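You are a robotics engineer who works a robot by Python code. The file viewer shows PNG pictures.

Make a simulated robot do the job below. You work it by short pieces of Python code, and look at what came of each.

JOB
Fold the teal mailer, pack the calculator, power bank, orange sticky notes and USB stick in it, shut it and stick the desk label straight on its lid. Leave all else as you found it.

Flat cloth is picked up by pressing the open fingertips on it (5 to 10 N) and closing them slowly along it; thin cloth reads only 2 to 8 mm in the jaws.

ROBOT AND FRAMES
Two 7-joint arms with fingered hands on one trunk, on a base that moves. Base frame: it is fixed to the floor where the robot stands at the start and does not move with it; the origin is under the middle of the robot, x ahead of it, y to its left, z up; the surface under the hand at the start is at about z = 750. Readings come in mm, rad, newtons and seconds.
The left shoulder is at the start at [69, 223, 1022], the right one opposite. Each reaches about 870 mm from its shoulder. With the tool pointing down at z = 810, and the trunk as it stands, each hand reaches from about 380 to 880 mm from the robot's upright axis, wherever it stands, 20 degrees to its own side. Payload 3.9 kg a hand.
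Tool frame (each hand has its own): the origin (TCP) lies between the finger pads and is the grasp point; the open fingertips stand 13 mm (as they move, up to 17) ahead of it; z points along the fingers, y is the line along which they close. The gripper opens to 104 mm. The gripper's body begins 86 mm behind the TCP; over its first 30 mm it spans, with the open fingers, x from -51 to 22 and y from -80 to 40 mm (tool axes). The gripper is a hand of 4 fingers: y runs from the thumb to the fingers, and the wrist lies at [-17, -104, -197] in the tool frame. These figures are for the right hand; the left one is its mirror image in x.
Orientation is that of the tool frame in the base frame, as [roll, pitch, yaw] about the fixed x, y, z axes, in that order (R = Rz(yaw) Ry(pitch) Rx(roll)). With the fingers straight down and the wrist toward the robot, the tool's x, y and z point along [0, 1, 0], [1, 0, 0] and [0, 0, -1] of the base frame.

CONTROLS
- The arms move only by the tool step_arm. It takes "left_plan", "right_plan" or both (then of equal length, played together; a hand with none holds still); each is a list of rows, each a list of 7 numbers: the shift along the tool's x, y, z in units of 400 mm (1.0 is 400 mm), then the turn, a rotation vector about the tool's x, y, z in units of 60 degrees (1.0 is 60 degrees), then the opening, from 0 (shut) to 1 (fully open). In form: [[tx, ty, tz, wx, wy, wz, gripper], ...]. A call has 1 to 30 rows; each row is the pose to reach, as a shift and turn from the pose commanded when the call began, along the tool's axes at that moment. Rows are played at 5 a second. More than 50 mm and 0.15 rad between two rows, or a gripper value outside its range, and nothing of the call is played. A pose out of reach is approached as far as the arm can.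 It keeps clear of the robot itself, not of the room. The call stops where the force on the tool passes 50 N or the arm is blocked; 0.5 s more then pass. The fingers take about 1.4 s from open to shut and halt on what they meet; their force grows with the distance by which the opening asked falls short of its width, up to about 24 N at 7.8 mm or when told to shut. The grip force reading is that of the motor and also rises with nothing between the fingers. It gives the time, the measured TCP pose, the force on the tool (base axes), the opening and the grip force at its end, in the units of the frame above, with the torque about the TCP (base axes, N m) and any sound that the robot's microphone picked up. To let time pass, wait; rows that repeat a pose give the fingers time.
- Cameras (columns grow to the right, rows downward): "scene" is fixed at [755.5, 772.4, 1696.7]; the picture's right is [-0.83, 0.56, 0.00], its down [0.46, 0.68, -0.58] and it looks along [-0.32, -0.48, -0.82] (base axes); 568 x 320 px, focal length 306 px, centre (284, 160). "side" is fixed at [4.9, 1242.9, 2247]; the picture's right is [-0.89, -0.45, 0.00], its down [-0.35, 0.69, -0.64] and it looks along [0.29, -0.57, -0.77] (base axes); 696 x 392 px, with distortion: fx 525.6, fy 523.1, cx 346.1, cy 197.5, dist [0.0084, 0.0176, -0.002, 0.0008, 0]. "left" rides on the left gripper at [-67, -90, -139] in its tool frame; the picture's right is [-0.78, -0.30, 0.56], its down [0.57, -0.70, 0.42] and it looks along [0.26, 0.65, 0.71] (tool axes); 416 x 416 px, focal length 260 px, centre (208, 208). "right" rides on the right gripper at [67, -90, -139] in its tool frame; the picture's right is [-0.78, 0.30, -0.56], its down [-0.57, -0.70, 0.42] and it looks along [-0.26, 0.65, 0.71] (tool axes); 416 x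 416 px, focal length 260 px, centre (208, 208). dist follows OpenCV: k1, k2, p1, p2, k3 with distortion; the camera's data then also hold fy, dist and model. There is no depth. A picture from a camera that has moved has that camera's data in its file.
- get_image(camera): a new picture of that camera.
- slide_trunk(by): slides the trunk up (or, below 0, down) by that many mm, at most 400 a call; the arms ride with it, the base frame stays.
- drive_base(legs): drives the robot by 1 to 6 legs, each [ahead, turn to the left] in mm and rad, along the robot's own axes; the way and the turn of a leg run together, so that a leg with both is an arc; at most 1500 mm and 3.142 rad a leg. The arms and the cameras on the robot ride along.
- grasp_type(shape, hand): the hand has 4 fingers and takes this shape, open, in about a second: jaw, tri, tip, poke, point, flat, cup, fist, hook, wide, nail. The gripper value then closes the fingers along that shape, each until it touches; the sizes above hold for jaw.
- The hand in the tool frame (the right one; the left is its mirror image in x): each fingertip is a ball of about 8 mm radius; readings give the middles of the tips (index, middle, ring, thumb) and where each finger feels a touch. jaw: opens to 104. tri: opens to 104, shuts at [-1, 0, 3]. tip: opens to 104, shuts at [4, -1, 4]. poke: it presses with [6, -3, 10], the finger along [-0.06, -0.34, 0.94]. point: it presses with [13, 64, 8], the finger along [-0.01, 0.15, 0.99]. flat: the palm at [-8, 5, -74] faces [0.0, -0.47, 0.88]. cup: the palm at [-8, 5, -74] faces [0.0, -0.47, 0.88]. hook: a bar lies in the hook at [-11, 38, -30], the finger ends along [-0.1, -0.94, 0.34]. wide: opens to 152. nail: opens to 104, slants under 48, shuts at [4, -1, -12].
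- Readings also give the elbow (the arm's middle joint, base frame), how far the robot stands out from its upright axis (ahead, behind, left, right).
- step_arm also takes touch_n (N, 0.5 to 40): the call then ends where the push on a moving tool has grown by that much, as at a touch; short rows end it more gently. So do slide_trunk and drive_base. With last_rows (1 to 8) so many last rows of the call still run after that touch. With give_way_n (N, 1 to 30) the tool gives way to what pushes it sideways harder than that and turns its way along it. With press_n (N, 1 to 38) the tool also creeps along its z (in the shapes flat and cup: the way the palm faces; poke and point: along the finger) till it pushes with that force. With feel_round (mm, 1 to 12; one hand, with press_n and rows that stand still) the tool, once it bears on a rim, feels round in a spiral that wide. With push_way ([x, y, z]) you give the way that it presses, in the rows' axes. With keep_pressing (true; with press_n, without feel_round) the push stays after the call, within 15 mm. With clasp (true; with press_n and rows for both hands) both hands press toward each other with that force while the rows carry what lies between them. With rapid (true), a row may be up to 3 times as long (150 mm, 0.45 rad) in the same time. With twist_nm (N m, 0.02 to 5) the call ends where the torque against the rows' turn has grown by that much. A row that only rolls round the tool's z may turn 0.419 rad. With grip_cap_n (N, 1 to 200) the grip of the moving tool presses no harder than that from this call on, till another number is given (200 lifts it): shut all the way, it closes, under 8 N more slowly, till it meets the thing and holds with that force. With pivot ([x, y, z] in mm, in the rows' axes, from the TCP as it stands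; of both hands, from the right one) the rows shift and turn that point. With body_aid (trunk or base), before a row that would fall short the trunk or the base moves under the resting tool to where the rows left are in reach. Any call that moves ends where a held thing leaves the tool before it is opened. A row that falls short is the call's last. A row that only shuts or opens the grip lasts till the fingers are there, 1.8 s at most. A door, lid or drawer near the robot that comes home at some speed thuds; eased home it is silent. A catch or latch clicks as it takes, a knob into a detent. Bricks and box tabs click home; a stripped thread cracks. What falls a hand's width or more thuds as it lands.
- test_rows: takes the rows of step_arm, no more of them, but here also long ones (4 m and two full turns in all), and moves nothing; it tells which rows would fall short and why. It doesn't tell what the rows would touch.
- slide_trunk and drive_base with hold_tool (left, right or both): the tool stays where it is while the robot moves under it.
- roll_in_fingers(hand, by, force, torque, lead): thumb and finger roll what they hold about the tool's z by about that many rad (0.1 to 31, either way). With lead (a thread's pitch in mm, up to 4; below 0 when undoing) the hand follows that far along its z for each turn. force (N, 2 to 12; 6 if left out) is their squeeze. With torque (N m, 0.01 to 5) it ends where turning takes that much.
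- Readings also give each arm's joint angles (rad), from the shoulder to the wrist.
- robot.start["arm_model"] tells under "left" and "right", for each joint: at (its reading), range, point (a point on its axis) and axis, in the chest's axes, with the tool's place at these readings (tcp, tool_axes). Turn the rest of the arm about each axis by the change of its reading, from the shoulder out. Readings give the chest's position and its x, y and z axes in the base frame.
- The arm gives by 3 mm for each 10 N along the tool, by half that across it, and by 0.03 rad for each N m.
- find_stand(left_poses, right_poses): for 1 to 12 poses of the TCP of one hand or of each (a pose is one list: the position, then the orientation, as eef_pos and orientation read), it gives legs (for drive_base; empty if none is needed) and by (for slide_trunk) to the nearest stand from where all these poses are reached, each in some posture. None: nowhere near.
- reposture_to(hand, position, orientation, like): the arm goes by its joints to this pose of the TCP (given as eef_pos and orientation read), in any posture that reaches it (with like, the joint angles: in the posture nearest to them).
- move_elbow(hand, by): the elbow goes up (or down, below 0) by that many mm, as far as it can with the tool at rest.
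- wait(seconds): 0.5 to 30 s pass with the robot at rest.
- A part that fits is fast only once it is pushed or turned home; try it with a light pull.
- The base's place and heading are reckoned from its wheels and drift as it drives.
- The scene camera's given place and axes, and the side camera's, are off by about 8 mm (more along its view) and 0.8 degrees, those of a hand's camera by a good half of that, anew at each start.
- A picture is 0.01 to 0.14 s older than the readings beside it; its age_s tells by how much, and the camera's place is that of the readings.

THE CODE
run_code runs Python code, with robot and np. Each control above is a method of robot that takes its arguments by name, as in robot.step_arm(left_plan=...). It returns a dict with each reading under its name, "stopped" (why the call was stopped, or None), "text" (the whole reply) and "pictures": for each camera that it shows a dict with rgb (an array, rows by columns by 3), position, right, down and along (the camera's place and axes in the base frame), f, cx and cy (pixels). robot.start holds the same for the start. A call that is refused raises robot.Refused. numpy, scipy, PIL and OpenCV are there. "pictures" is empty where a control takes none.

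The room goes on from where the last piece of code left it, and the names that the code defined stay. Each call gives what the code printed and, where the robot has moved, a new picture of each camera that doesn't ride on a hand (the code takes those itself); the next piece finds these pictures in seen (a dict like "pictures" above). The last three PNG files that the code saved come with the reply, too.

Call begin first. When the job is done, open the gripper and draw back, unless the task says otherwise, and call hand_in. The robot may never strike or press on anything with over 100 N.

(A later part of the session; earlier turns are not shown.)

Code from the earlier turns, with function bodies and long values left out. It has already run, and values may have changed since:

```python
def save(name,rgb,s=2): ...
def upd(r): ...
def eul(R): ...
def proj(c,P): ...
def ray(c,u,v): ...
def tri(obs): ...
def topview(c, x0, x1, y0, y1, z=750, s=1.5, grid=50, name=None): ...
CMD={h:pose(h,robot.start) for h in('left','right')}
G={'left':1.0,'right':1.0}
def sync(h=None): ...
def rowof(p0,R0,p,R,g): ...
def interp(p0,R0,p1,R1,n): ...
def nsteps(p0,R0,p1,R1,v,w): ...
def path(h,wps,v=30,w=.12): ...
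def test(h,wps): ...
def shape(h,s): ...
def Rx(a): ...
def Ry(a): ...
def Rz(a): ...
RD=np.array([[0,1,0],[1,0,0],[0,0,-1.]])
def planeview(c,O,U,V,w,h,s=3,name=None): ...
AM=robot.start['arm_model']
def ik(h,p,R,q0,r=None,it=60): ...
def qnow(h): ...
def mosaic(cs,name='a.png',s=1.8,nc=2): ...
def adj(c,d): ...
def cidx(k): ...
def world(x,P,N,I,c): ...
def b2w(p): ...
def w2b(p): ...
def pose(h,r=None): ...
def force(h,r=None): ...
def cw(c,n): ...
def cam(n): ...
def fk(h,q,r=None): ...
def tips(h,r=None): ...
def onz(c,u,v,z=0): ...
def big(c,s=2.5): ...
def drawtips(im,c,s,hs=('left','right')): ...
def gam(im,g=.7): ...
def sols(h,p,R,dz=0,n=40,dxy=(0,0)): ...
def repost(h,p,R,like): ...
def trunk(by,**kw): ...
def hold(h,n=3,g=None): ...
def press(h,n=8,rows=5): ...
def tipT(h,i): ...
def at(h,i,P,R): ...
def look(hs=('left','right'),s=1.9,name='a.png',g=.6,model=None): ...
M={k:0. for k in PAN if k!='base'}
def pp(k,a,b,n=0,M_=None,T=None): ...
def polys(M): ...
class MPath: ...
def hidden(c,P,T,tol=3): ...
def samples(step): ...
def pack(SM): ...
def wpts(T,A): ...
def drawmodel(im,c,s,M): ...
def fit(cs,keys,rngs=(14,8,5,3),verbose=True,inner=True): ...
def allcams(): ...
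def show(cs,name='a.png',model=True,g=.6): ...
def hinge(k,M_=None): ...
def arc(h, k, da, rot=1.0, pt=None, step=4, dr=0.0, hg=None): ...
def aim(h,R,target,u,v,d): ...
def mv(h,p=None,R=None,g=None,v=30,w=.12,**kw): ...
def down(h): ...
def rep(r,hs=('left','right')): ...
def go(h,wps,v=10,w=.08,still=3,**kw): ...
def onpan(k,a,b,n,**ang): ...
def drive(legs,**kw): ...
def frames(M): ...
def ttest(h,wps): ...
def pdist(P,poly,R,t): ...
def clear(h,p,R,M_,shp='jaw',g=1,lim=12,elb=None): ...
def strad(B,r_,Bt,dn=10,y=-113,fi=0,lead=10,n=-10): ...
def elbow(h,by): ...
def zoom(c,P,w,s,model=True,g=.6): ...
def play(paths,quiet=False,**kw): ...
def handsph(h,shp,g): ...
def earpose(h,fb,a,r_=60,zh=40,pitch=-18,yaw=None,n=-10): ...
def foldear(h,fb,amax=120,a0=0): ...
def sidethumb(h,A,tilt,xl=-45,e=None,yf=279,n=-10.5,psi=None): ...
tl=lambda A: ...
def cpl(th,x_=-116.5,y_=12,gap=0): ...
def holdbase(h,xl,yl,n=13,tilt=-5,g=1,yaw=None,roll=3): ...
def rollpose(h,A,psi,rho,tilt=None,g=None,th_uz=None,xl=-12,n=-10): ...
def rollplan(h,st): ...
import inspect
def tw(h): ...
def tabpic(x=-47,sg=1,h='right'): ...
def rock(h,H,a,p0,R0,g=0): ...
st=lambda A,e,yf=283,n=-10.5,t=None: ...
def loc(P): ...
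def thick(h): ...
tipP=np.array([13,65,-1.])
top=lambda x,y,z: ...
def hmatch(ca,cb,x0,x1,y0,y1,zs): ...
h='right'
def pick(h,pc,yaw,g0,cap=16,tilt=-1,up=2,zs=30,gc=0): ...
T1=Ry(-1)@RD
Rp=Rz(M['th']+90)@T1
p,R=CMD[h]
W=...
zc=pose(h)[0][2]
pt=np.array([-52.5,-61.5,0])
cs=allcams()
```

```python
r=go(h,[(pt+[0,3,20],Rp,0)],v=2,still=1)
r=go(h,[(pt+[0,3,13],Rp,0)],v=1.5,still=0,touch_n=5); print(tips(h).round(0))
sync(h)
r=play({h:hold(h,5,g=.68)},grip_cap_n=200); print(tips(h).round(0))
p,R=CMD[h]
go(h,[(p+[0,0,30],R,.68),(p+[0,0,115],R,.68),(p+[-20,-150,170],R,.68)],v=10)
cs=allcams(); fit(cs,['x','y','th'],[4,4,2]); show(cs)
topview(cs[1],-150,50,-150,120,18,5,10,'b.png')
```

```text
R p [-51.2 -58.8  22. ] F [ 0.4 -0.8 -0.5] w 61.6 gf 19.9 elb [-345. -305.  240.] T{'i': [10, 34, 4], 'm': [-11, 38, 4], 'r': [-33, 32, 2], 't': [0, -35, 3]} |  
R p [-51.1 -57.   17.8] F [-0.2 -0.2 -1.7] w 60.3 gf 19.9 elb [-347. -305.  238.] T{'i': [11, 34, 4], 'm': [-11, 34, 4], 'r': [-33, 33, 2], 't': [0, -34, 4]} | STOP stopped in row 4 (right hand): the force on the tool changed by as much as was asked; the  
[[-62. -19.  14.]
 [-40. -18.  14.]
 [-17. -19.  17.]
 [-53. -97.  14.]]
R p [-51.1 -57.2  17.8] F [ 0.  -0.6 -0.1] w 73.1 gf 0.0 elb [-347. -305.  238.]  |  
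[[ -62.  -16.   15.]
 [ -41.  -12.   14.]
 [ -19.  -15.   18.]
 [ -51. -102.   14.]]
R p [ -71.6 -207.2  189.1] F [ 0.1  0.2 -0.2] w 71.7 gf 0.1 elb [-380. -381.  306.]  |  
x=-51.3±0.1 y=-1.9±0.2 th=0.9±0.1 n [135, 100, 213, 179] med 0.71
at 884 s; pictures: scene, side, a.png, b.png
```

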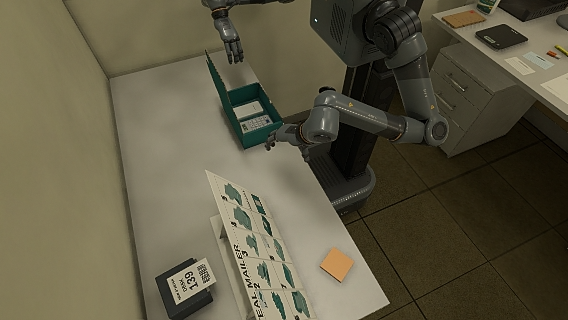

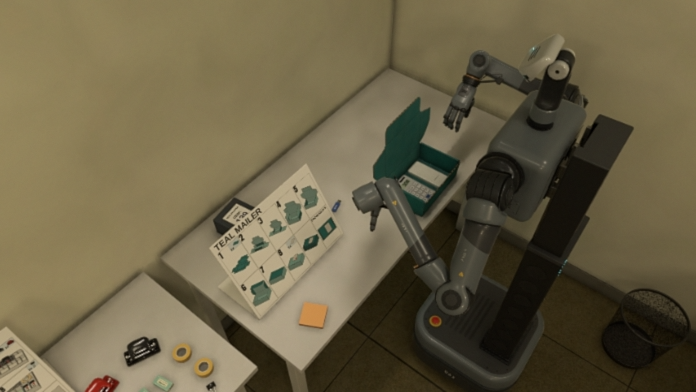

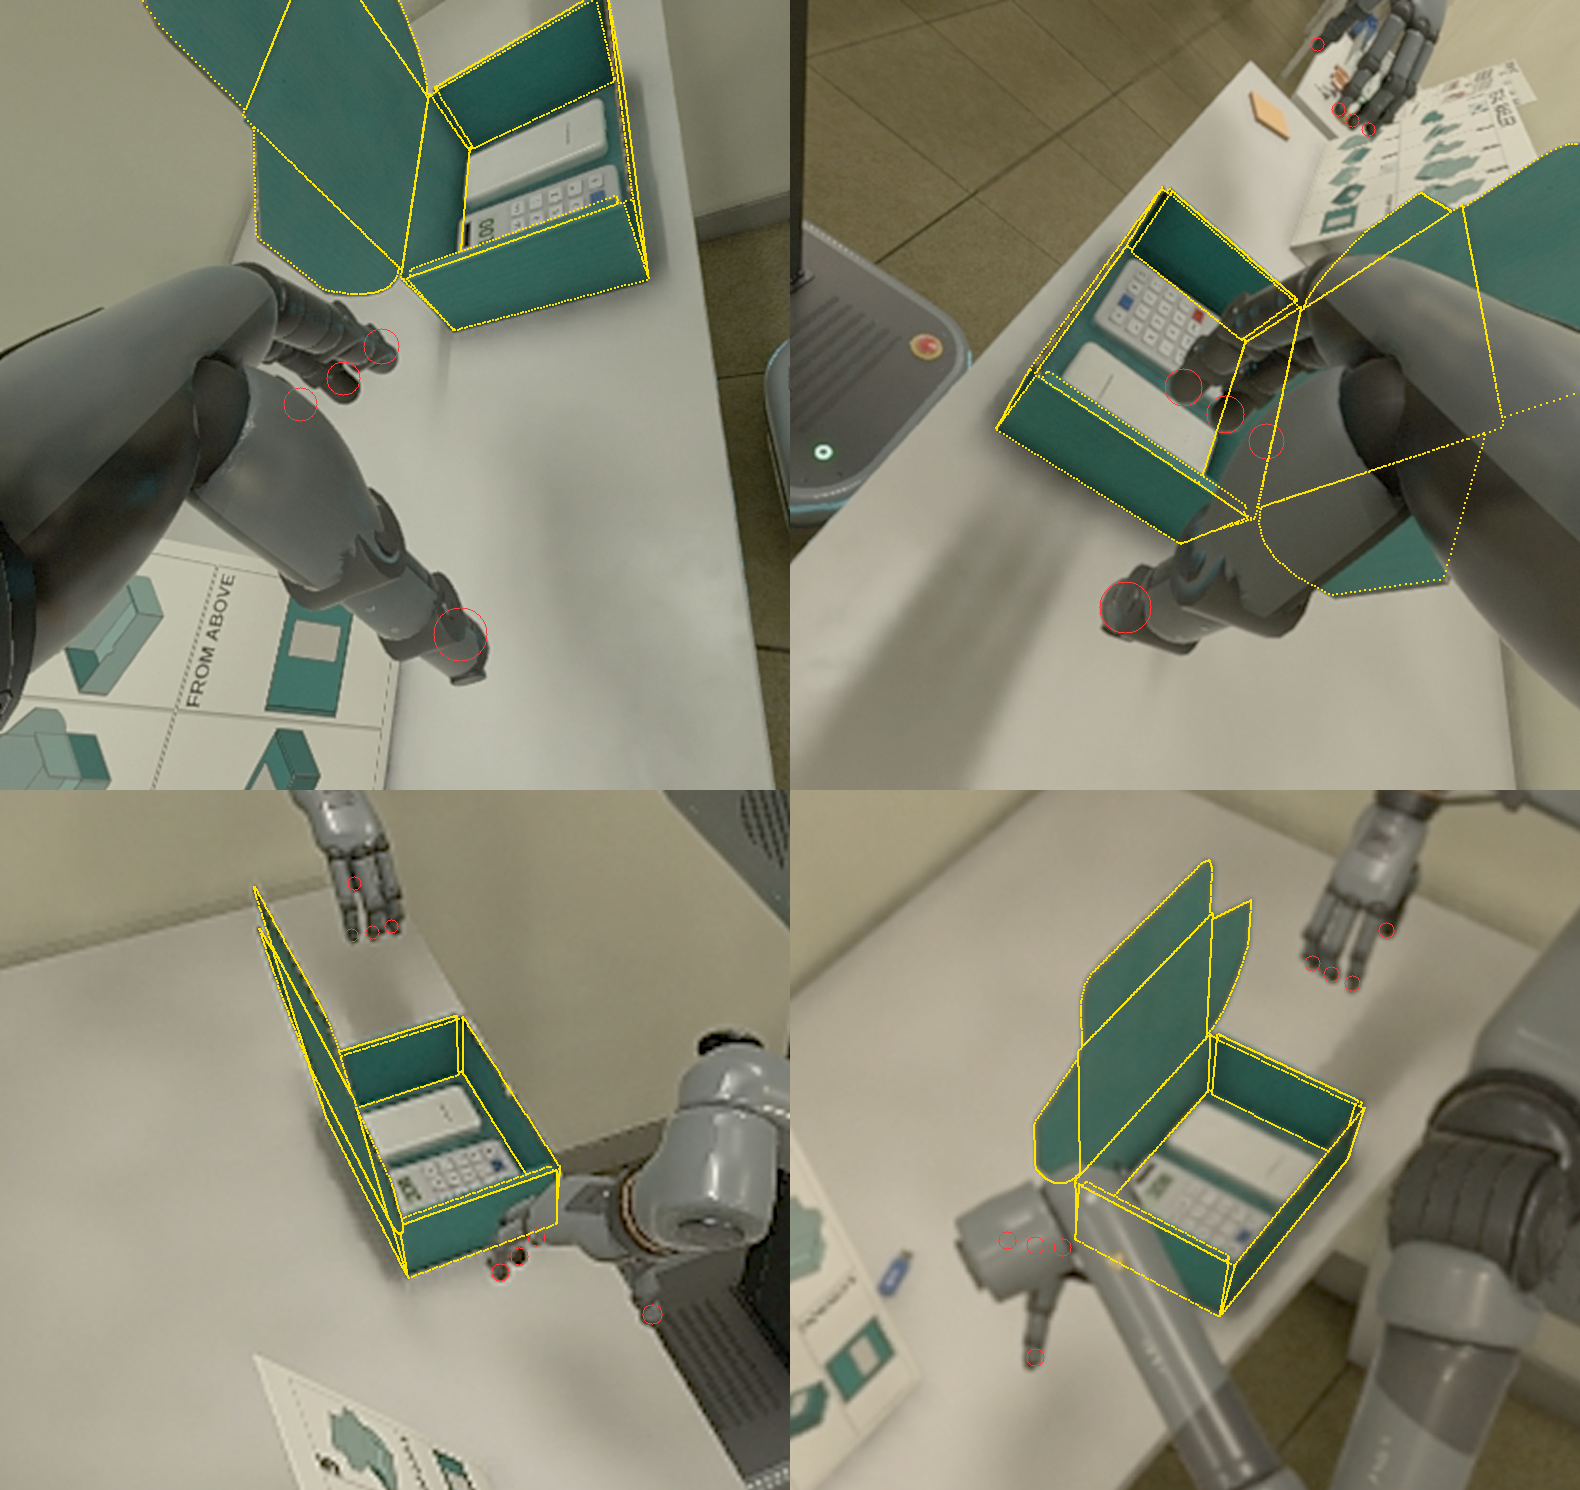

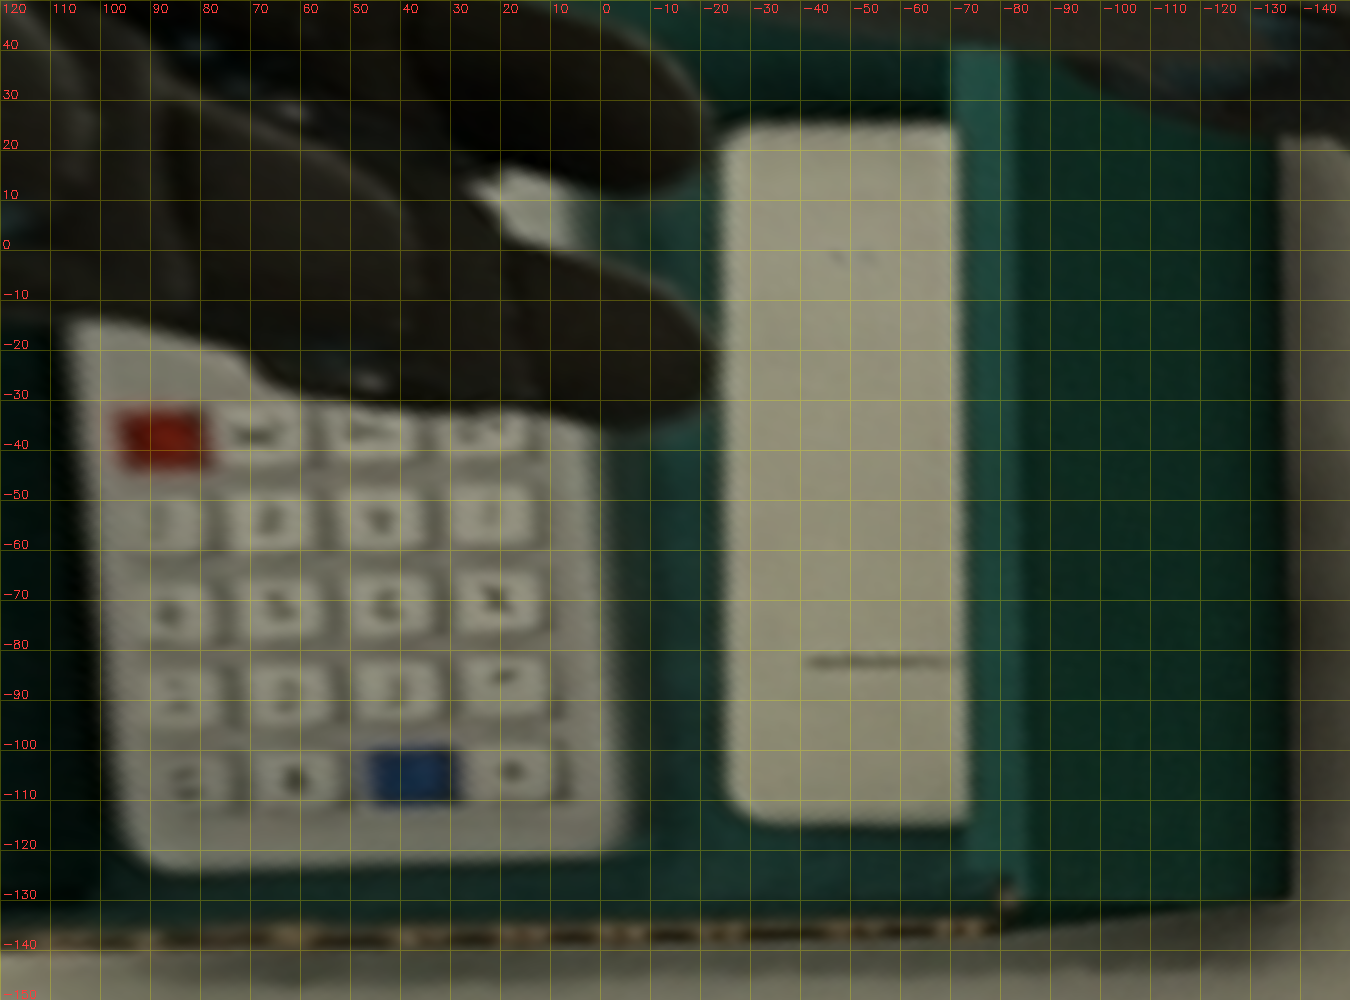

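```python
h='left'
shape(h,'point')
tipL=np.array([-13,65,-1.]);RP=Rz(-35)@RD
tp=lambda x,y,z:np.array([x,y,z])-RP@tipL
for z in (110,60,28): print(clear(h,tp(-8,50,z),RP,M,'point',1))
print(ttest(h,[(tp(-20,200,180),RP),(tp(-10,50,150),RP),(tp(-8,50,28),RP)]))
go(h,[(tp(-25,200,180),RP,None),(tp(-12,50,150),RP,None),(tp(-8,50,42),RP,None)],v=18)
r=go(h,[(tp(-8,50,20),RP,None)],v=2,touch_n=2.5,still=0); print(tips(h)[0])
sync(h);p,R=CMD[h]
r=play({h:hold(h,4)+[(p+[0,-1.5*i,0],R,G[h]) for i in range(1,9)]+[(p+[0,-12,0],R,G[h])]*2},press_n=4,push_way=down(h))
p,R=pose(h);sync(h)
mv(h,p+[0,0,30],v=6);sync(h)
go(h,[(tp(-40,20,150),RP,None),(tp(-40,200,190),RP,None)],v=18)
shape(h,'jaw')
cs=allcams(); fit(cs,['x','y','th'],[4,4,2])
topview(cs[1],-150,50,-150,120,18,5,10,'b.png')
```

```text
eBL:rpip=8 eBL:rdip=11 oL:rdip=4 oL:rpip=9 oL:mdip=12 sL:rpip=3 sL:rdip=4 sL:mdip=5 iL:rpip=3 iL:rdip=4 iL:mdip=5
eFL:t2=7 eBL:rdip=-10 eBL:rpip=1 eBL:mdip=7 oL:rdip=-8 oL:rpip=4 oL:tbase=10 sL:rdip=7 sL:rmcp=8 sL:tbase=9 iL:rdip=-6 iL:rpip=-3 iL:t2=3
left hand would fall short: row 2, 3 (row 2: joint 1, 2 at its end (1 is at the shoulder); short by 84.0 mm and 0.0 rad; another posture of the arm reaches the last pose; with body_aid the robot looks for a place from which the rows are in reach)
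L p [-64.8 179.2 166.8] F [ 0.3 -0.5  0. ] w 95.9 gf 0.0 elb [-217.  486.  611.]  |  {'left hand out of reach, approached as far as the arm can': 'row 11 (row 11: joint 1, 2 at its end (1 is at the shoulder); short by 14.0 mm and 0.0 rad)'}
L p [-65.3 179.3 166.1] F [-0.7 -0.4  0. ] w 95.9 gf 0.1 elb [-216.  482.  610.]  |  {'left hand out of reach, approached as far as the arm can': 'row 2 (row 2: joint 1, 2 at its end (1 is at the shoulder); short by 3.0 mm and 0.0 rad)'}
[-22.06 133.19 166.24]
L p [-65.6 180.6 165.4] F [ 0.8  0.3 -0.5] w 95.9 gf 0.2 elb [-216.  482.  610.]  |  {'left hand out of reach, approached as far as the arm can': 'row 2 (row 2: joint 1, 2 at its end (1 is at the shoulder); short by 0.0 mm and 0.0 rad)'}
L p [-63.8 178.8 193.3] F [ 0.1 -0.4 -0.7] w 95.9 gf 0.1 elb [-233.  484.  631.]  |  
L p [-70.8 156.8 184.8] F [0.1 0.2 0.1] w 95.9 gf 0.0 elb [-215.  479.  617.]  |  {'left hand out of reach, approached as far as the arm can': 'row 2 (row 2: joint 1, 2 at its end (1 is at the shoulder); short by 10.0 mm and 0.0 rad)'}
x=-51.6±0.1 y=-2.1±0.2 th=0.8±0.1 n [90, 98, 226, 150] med 0.46
at 895 s; pictures: scene, side, b.png
```

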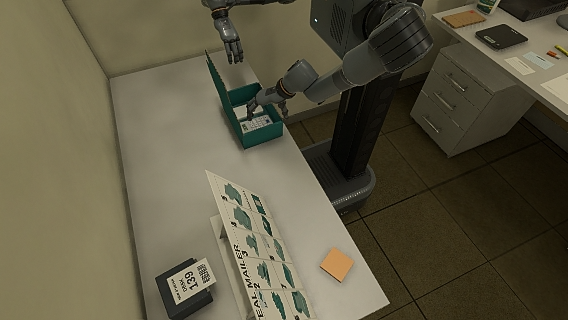

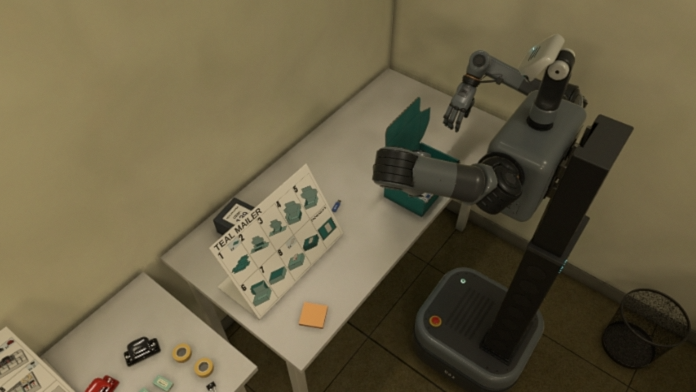

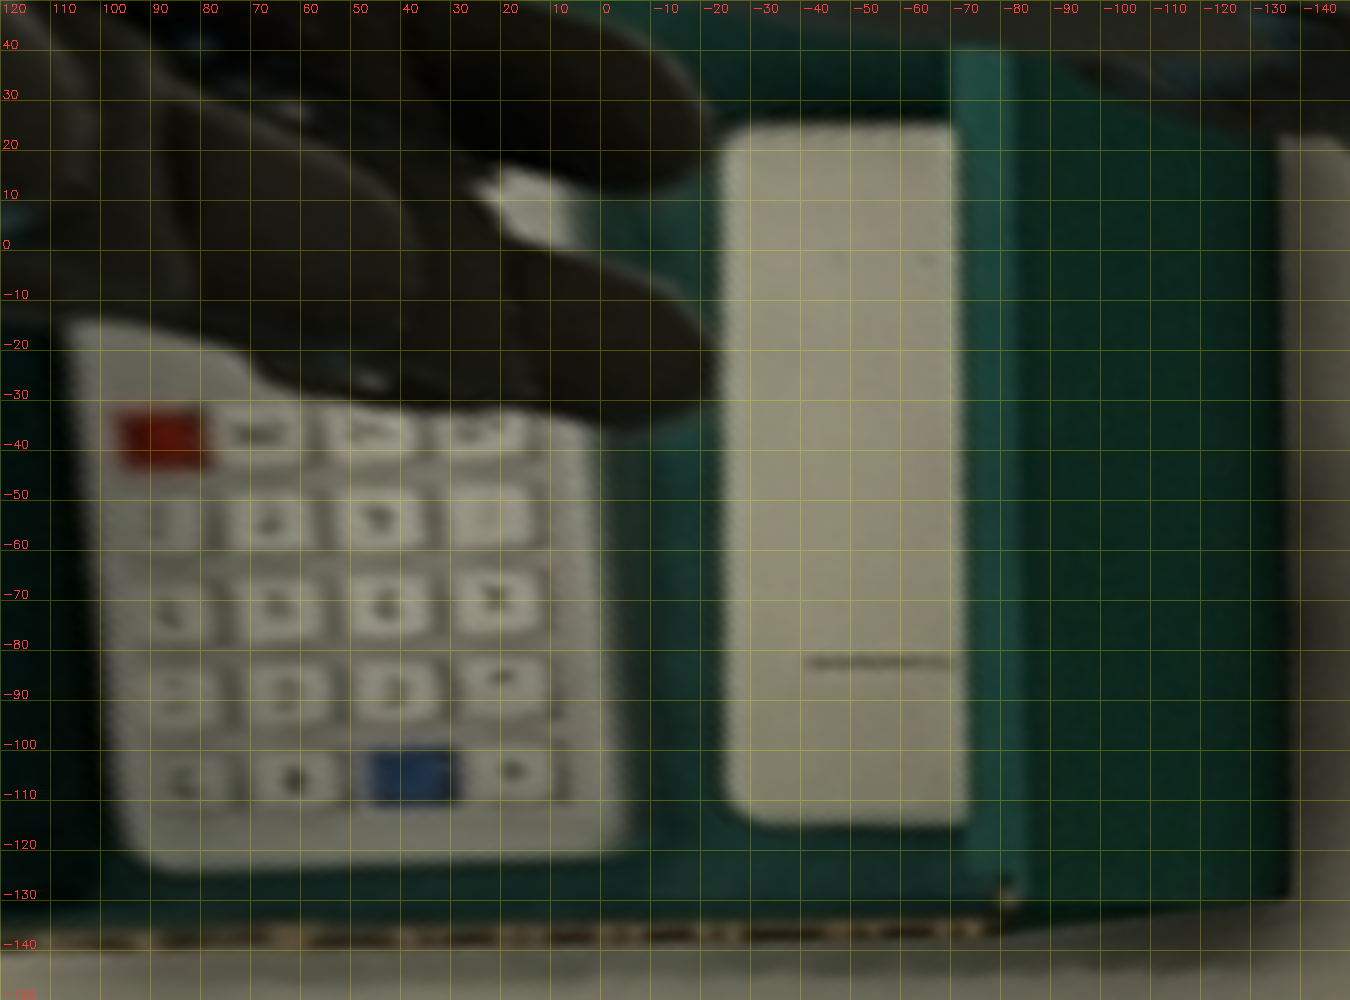

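```python
go('left',[(np.array([-70,330,190.]),Rz(-50)@RD,1)],v=20)
elbow('left',-330)
for yw in (25,35,45):
    RP=Rz(yw)@RD;tp=lambda x,y,z:np.array([x,y,z])-RP@tipP
    print(yw,[clear('right',tp(-10,y,z),RP,M,'point',1) for y,z in ((52,110),(52,60),(52,28),(40,28))])
    print(ttest('right',[(tp(-25,-100,180),RP),(tp(-10,50,150),RP),(tp(-10,50,28),RP)]))
```

```text
L p [-69.  329.4 190.3] F [-0.2  0.1 -0.1] w 94.7 gf 0.0 elb [-342.  544.  626.]  |  
L p [-68.9 329.4 189.8] F [0.5 0.2 0.1] w 94.7 gf 0.0 elb [-365.  568.  583.]  |  {'left hand out of reach, approached as far as the arm can': 'row 1'}
[-0.14  1.97 -0.49  2.2  -0.82  0.31  2.09]
25 ['', '', '', '']
right hand would fall short: row 2, 3 (row 2: joint 5, 7 at its end (1 is at the shoulder); short by 18.0 mm and 0.0 rad; another posture of the arm reaches the last pose; with body_aid the robot looks for a place from which the rows are in reach)
35 ['', '', '', '']
every row is in reach
45 ['', '', '', '']
every row is in reach
at 901 s; pictures: scene, side
```

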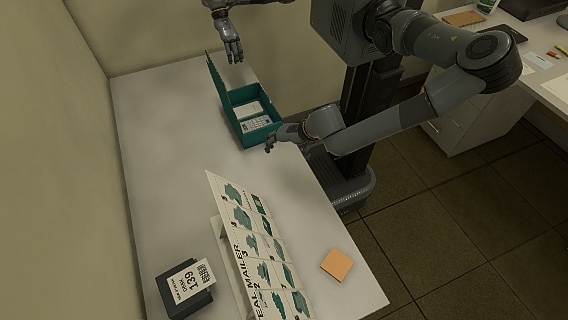

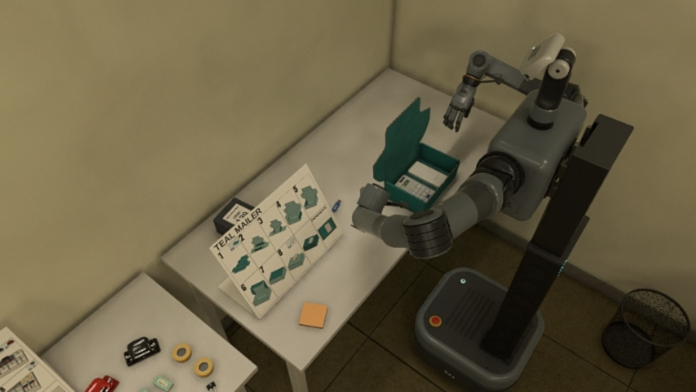

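```python
h='right';RP=Rz(45)@RD;tp=lambda x,y,z:np.array([x,y,z])-RP@tipP
shape(h,'point')
r=go(h,[(tp(-25,-100,180),RP,None),(tp(-12,50,150),RP,None),(tp(-10,52,42),RP,None)],v=18)
if not r['short'] and not r['stopped']:
    r=go(h,[(tp(-10,52,20),RP,None)],v=2,touch_n=2.5,still=0); print(tips(h)[0])
    sync(h);p,R=CMD[h]
    r=play({h:hold(h,4)+[(p+[0,-1.5*i,0],R,G[h]) for i in range(1,10)]+[(p+[0,-13.5,0],R,G[h])]*2},press_n=4,push_way=down(h))
    p,R=pose(h);sync(h)
    mv(h,p+[0,0,30],v=6);sync(h)
    go(h,[(tp(-20,20,150),RP,None),(np.array([-72,-190,185.]),Rz(85)@RD,None)],v=18)
    shape(h,'jaw')
cs=allcams(); fit(cs,['x','y','th'],[4,4,2])
topview(cs[1],-150,50,-150,120,18,5,10,'b.png'); print(qnow('left'),qnow('right')); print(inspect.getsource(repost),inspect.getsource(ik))
print([j['range'] for j in robot.start['arm_model']['left']['joints']] if 'joints' in robot.start['arm_model']['left'] else robot.start['arm_model']['left'].keys())
```

```text
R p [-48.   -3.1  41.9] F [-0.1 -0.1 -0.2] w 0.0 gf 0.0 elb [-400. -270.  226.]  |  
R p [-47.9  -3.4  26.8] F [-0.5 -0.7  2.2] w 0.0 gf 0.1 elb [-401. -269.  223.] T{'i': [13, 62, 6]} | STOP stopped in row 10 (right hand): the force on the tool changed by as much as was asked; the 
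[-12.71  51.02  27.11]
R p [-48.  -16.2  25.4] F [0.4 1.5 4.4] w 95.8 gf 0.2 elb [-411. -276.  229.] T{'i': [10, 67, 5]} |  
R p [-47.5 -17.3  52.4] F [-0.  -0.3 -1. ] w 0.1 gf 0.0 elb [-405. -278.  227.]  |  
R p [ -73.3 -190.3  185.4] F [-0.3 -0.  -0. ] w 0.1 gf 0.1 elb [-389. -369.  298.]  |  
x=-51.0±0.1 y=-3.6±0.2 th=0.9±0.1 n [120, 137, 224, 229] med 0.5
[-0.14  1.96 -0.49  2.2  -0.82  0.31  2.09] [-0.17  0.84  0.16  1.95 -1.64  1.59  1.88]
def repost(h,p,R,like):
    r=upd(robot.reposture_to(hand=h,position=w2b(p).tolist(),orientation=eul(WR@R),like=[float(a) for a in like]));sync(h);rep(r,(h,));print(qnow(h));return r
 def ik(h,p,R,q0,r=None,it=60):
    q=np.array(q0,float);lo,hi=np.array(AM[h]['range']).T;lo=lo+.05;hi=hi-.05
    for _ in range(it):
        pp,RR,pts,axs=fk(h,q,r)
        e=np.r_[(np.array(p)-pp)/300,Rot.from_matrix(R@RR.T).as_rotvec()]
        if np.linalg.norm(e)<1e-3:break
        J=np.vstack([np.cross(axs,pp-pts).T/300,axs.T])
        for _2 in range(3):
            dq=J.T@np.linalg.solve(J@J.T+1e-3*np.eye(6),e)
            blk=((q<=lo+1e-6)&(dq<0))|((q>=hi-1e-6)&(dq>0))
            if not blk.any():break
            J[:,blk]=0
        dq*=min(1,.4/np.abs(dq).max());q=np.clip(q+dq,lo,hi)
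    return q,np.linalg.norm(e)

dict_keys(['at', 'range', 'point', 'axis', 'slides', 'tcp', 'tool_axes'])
at 923 s; pictures: scene, side, b.png
```

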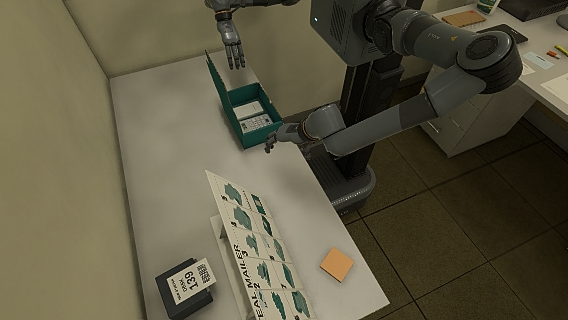

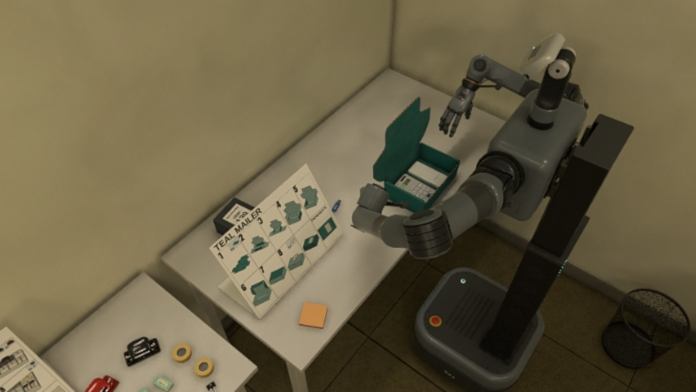

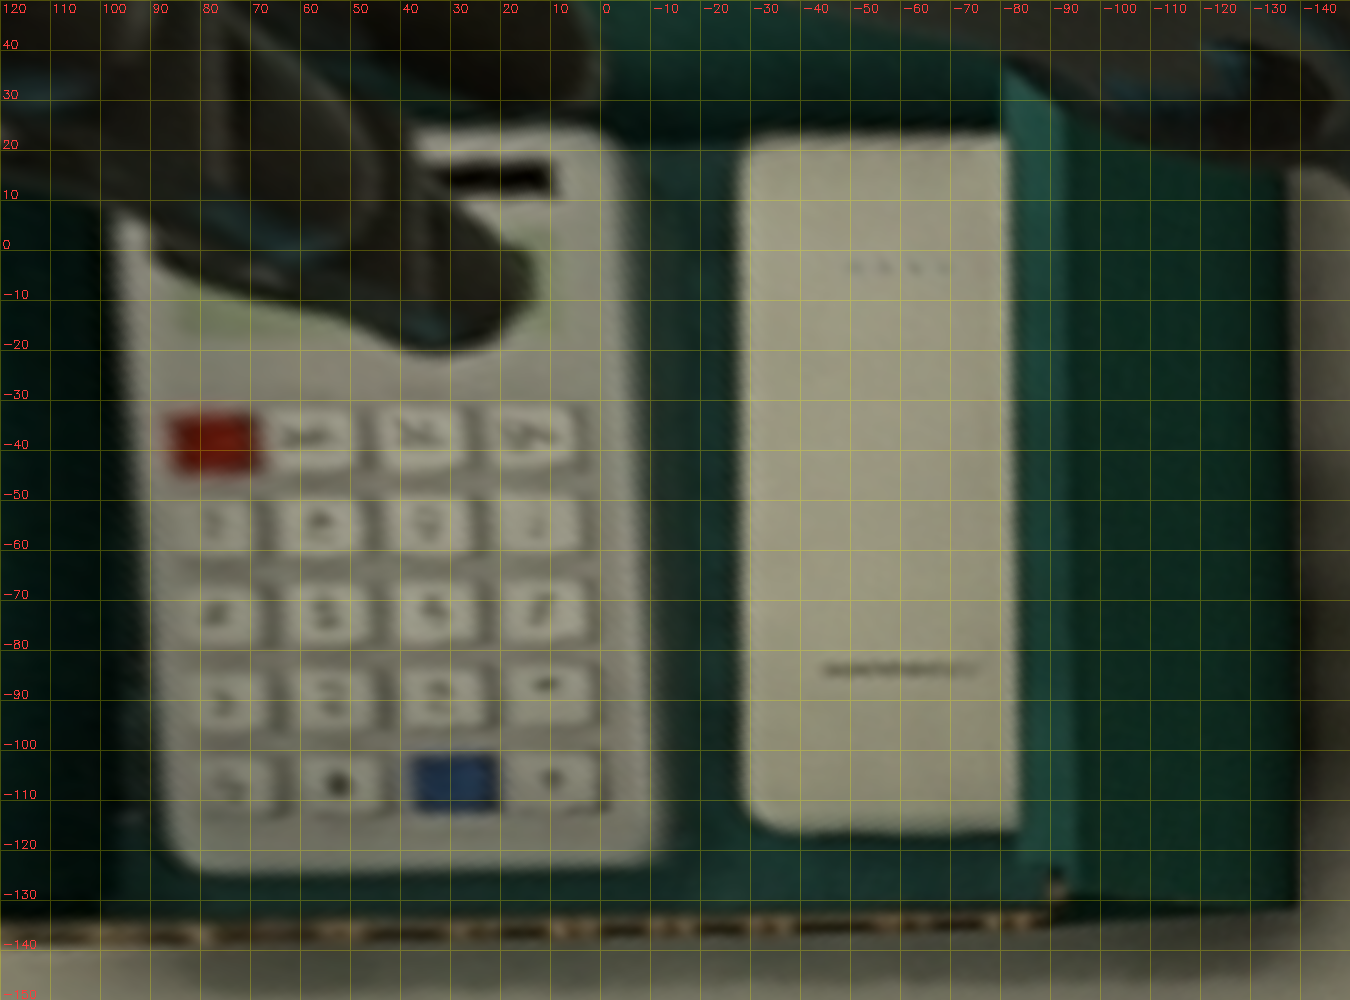

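```python
print(np.array(AM['left']['range']).round(2).tolist())
h='left'
r=go(h,[(np.array([-90,470,300.]),Rz(-30)@RD,1)],v=25); q0=qnow(h); print(q0)
pT=np.array([-90,520,300.]);RT=Rz(-10)@RD
for seed in ([0.1,0.44,-0.57,1.94,0.88,-1.28,-0.78],[-0.17,0.84,0.16,1.95,-1.64,1.59,1.88]):
    q1,e=ik(h,pT,RT,seed);print(q1.round(2),e)
    for s in np.linspace(0,1,7):
        p_,R_,pts,_=fk(h,q0+(q1-q0)*s); print('  ',p_.round(0),pts[3].round(0),clear(h,p_,R_,M,'jaw',1,lim=40,elb=pts[3]))
```

```text
[[-1.15, 2.97], [-0.4, 2.57], [-2.57, 2.57], [0.03, 2.51], [-2.86, 2.86], [-2.01, 2.01], [-3.0, 3.0]]
L p [-91.  471.1 300.6] F [-0.4  0.2  0.1] w 94.7 gf 0.0 elb [-458.  487.  693.]  |  
[ 0.59  2.53 -1.32  2.31 -0.06  0.48  1.56]
[-0.06  0.41  0.74  2.42  0.92 -1.95 -0.23] 2.568040178515789e-05
   [-92. 470. 301.] [-458.  488.  692.] 
   [ 28. 381. 309.] [-396.  545.  636.] 
   [101. 311. 363.] [-349.  576.  557.] 
   [129. 313. 425.] [-326.  579.  464.] 
   [110. 383. 442.] [-326.  554.  371.] 
   [ 37. 471. 393.] [-348.  503.  290.] 
   [-90. 520. 300.] [-383.  429.  231.] 
[-0.51  0.88  0.85  2.06 -1.76  1.43  2.8 ] 7.178327656209868e-05
   [-92. 470. 301.] [-458.  488.  692.] 
   [-94. 355. 277.] [-400.  533.  655.] 
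   [-107.  282.  276.] [-365.  565.  595.] 
   [-100.  257.  290.] [-359.  582.  522.] 
   [-71. 285. 307.] [-381.  582.  450.] 
   [-49. 376. 314.] [-429.  563.  387.] 
   [-90. 520. 300.] [-494.  523.  343.]
at 927 s; pictures: scene, side
```

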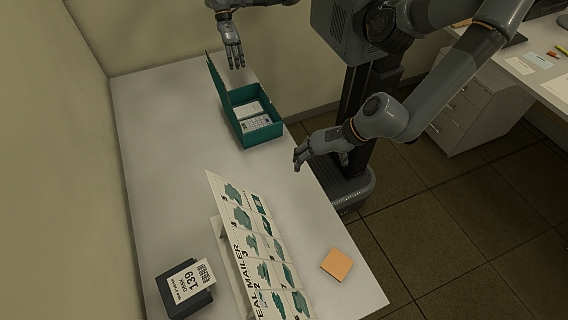

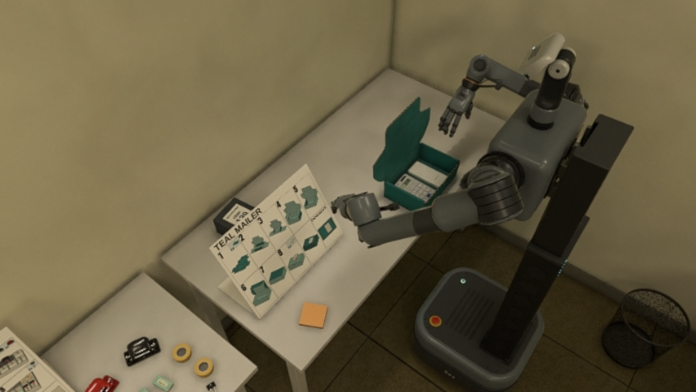

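```python
go(h,[(np.array([-70,500,350.]),Rz(-30)@RD,1)],v=25)
drive([[-100,0]],hold_tool='both'); sync('left');sync('right')
q0=qnow(h);pT=np.array([-60,540,330.]);RT=Rz(-30)@RD
q1,e=ik(h,pT,RT,[0.3,0.5,-0.3,1.7,0.88,-1.5,-0.6]);print(q0,q1.round(2),e)
ok=e<1e-2
for s in np.linspace(0,1,7):
    p_,R_,pts,_=fk(h,q0+(q1-q0)*s); c_=clear(h,p_,R_,M,'jaw',1,lim=40,elb=pts[3]); print('  ',p_.round(0),pts[3].round(0),c_); ok=ok and not c_
if ok:
    try: repost(h,pT,RT,q1)
    except robot.Refused as ex: print(ex)
```

```text
L p [-69.5 500.1 348.9] F [0.1 0.5 0.3] w 94.7 gf 0.1 elb [-460.  491.  686.]  |  
L p [-69.1 499.5 349.5] F [0.3 0.8 0.2] w 94.7 gf 0.1 elb [-484.  540.  644.]  | R p [ -72.2 -189.   186.5] F [-0.4  0.1 -0.2] w 104.1 gf 0.1 elb [-389. -358.  300.]  |  
chest [-548.91   68.21  488.4 ]
[ 0.31  2.19 -0.74  1.79 -0.38  0.7   2.06] [ 0.21  0.83  0.5   1.9   1.21 -1.78 -0.4 ] 0.00032392429416827905
   [-69. 500. 350.] [-482.  538.  644.] 
   [ 52. 456. 429.] [-461.  564.  592.] 
   [111. 481. 506.] [-442.  577.  536.] 
   [116. 543. 519.] [-427.  578.  478.] 
   [ 82. 584. 465.] [-417.  568.  421.] 
   [ 20. 576. 388.] [-410.  546.  365.] 
   [-60. 540. 330.] [-408.  514.  314.] 
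L p [-59.2 540.4 329.6] F [0.6 1.  0.7] w 94.7 gf 0.0 elb [-452.  556.  368.]  |  
[ 0.03  1.1   0.43  1.9   1.45 -1.52 -0.35]
at 937 s; pictures: scene, side
```

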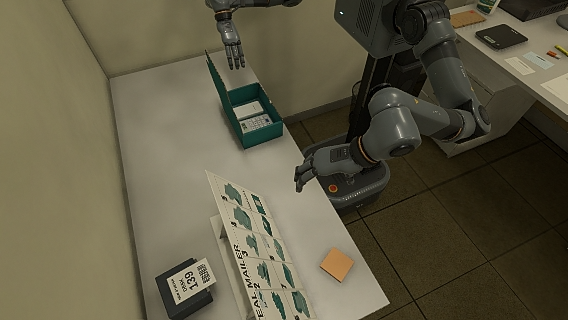

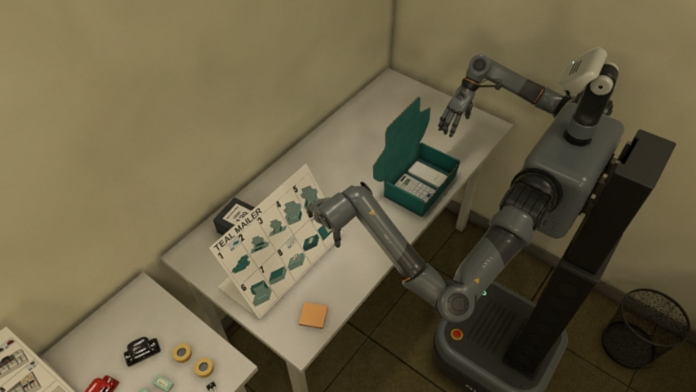

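```python
W=[(np.array([-70,600,160.]),RD,1),(np.array([-50,700,90.]),Rz(20)@RD,1)]
print(ttest(h,[w[:2] for w in W]+[(np.array([-76,655,13.]),Rz(27)@RD)]),[clear(h,w[0],w[1],M) for w in W])
r=go(h,W,v=25)
c1=cam(h)
topview(c1,-150,0,580,730,10,7,10,'b.png')
```

```text
every row is in reach ['', '']
L p [-52.5 700.3  89.3] F [ 0.4  0.4 -0.2] w 94.7 gf 0.1 elb [-462.  506.  291.]  |
at 943 s; pictures: scene, side, b.png
```

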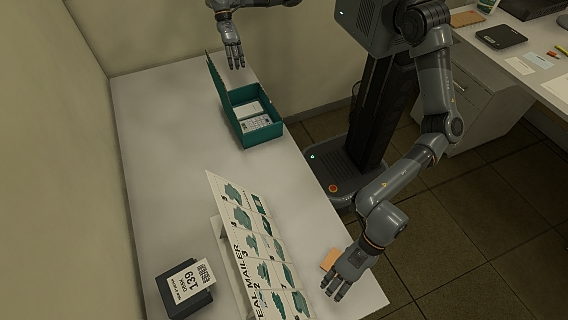

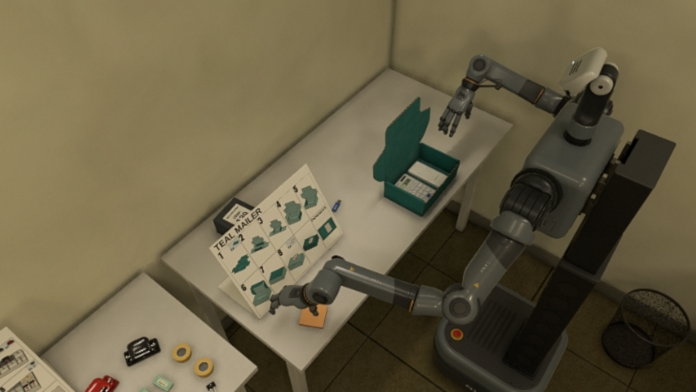

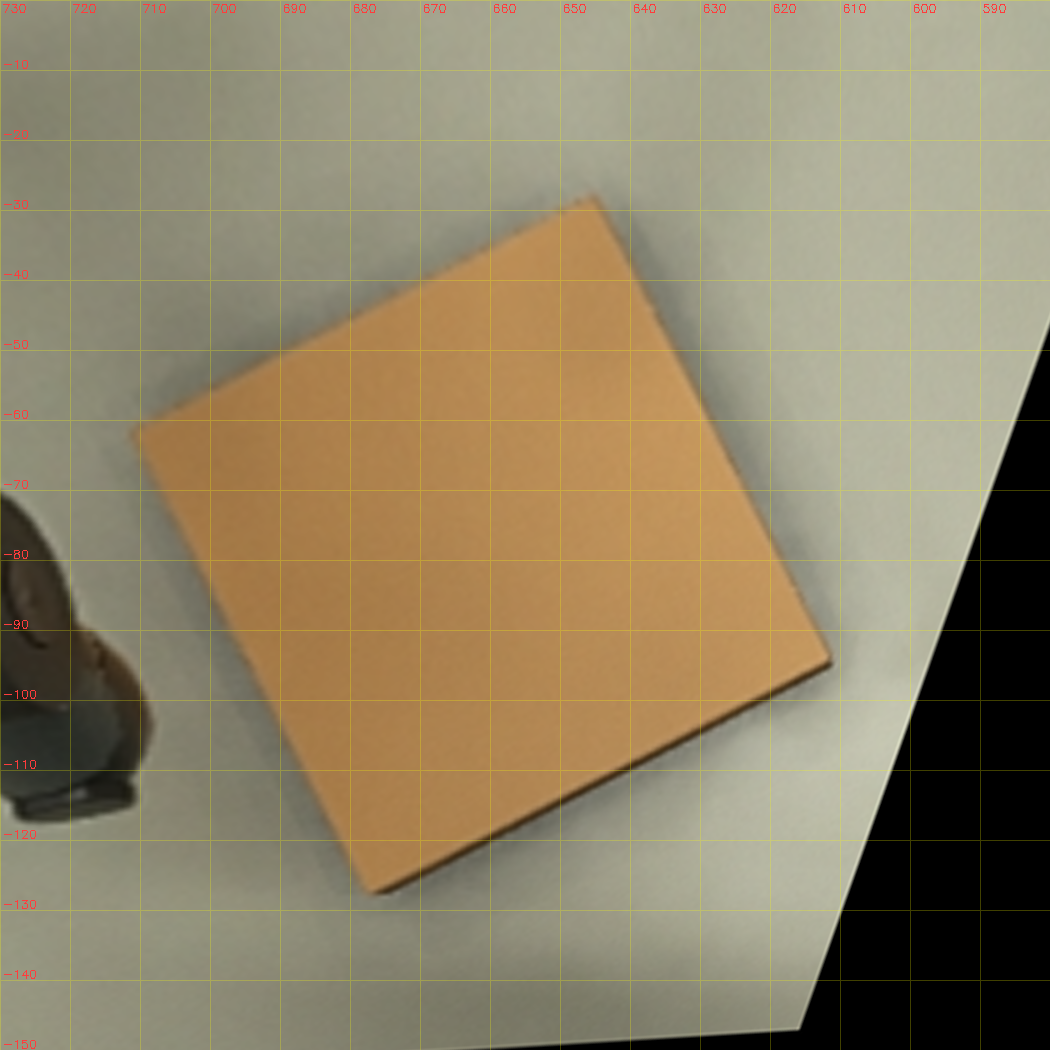

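```python
yw=27.3; pc=np.array([-77.6,661.3,0])-Rz(yw)@np.array([0,5,0])
pick('left',pc,yw,.88,cap=10,up=1.0)
```

```text
touch z 12.0 [[-22.0, 672.0, 10.0], [-34.0, 692.0, 9.0], [-45.0, 713.0, 13.0], [-125.0, 632.0, 8.0]]
L p [-76.5 657.2  12.8] F [-0.1 -0.1  0.2] w 71.5 gf 10.3 elb [-487.  464.  256.] T{'i': [-11, 36, 4], 'm': [11, 37, 4], 'r': [33, 37, 4], 't': [1, -39, 3]} |  
[[-34.0, 667.0, 10.0], [-44.0, 687.0, 9.0], [-55.0, 706.0, 14.0], [-117.0, 637.0, 9.0]]
L p [-76.  657.5  38.1] F [-0.  -0.1 -0.5] w 71.3 gf 10.3 elb [-492.  469.  259.] T{'i': [-12, 38, 4], 'm': [11, 37, 4], 'r': [33, 38, 5], 't': [1, -39, 3]} |
at 955 s; pictures: scene, side, b.png
```

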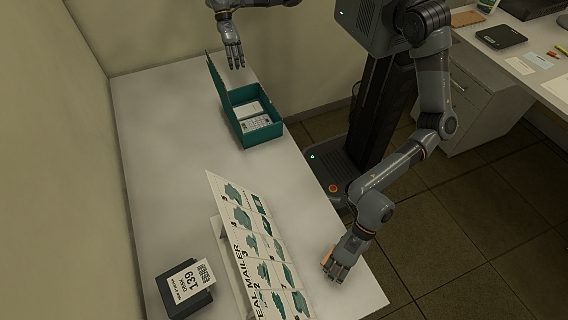

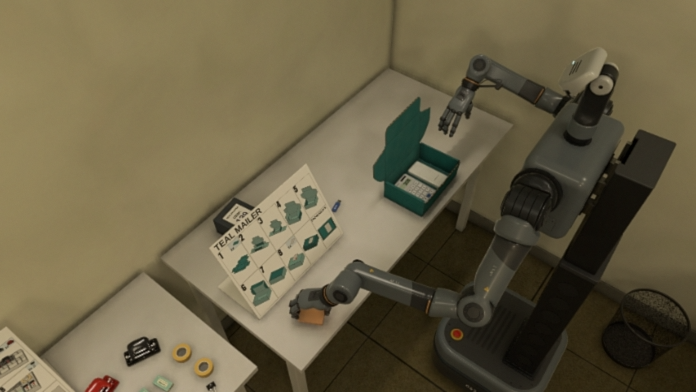

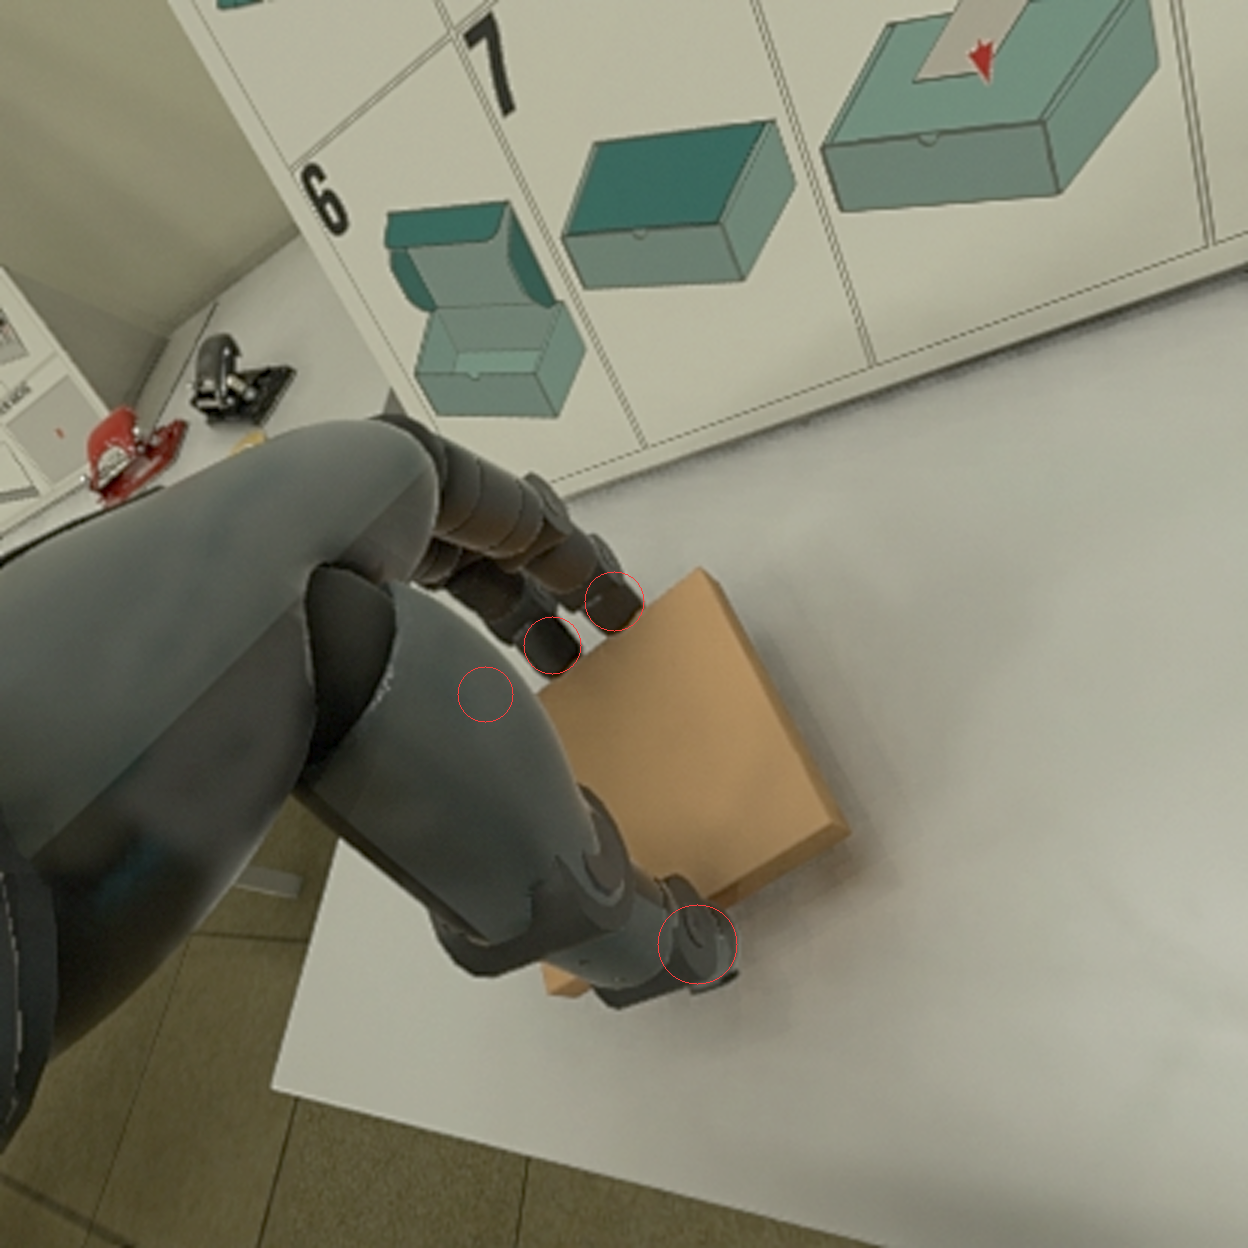

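```python
go('right',[(np.array([-80,-270,190.]),Rz(80)@RD,.6)],v=20)
Rp=Rz(M['th']-90)@T1; pt=pp('base',17,-53,0);pt[2]=0
p,R=CMD[h]
W=[(p+[0,-10,90],R,0),(np.array([-70,480,135.]),Rz(-15)@T1,0),(np.array([-75,300,135.]),Rz(-60)@T1,0),(np.array([-65,130,135.]),Rp,0),(pt+[0,0,130],Rp,0),(pt+[0,0,48],Rp,0)]
t=ttest(h,[w[:2] for w in W]); cl=[clear(h,w[0],w[1],M,'jaw',.75) for w in W+[(pt+[0,0,30],Rp)]]; print(t,cl)
if t.startswith('every'):
    r=go(h,W,v=14,w=.07)
    cs=allcams(); show(cs)
```

```text
R p [ -78.7 -271.6  191.4] F [-0.1 -0.2 -0.2] w 62.0 gf 0.1 elb [-414. -382.  316.]  |  
every row is in reach ['', '', '', '', '', 'eBR:rpip=8 eBR:rdip=8 eBR:mdip=8 oR:rpip=10 oR:ipip=10 oR:mpip=10 sR:ipip=3 sR:mpip=3 sR:rpip=3 iR:rpip=3 iR:ipip=3 iR:mpip=3', 'lid:wrist=11 eBR:rpip=7 eBR:mpip=7 eBR:rdip=8 oR:rpip=10 oR:ipip=10 oR:mpip=10 sR:ipip=11 sR:mpip=11 sR:rpip=11 iR:rpip=3 iR:ipip=3 iR:mpip=3']
L p [-29.5 -56.2  48.2] F [0.2 2.3 1.3] w 70.4 gf 10.2 elb [-261.  300.  291.] T{'i': [-11, 38, 4], 'm': [11, 38, 6], 't': [0, -38, 3]} |
at 971 s; pictures: scene, side, a.png
```

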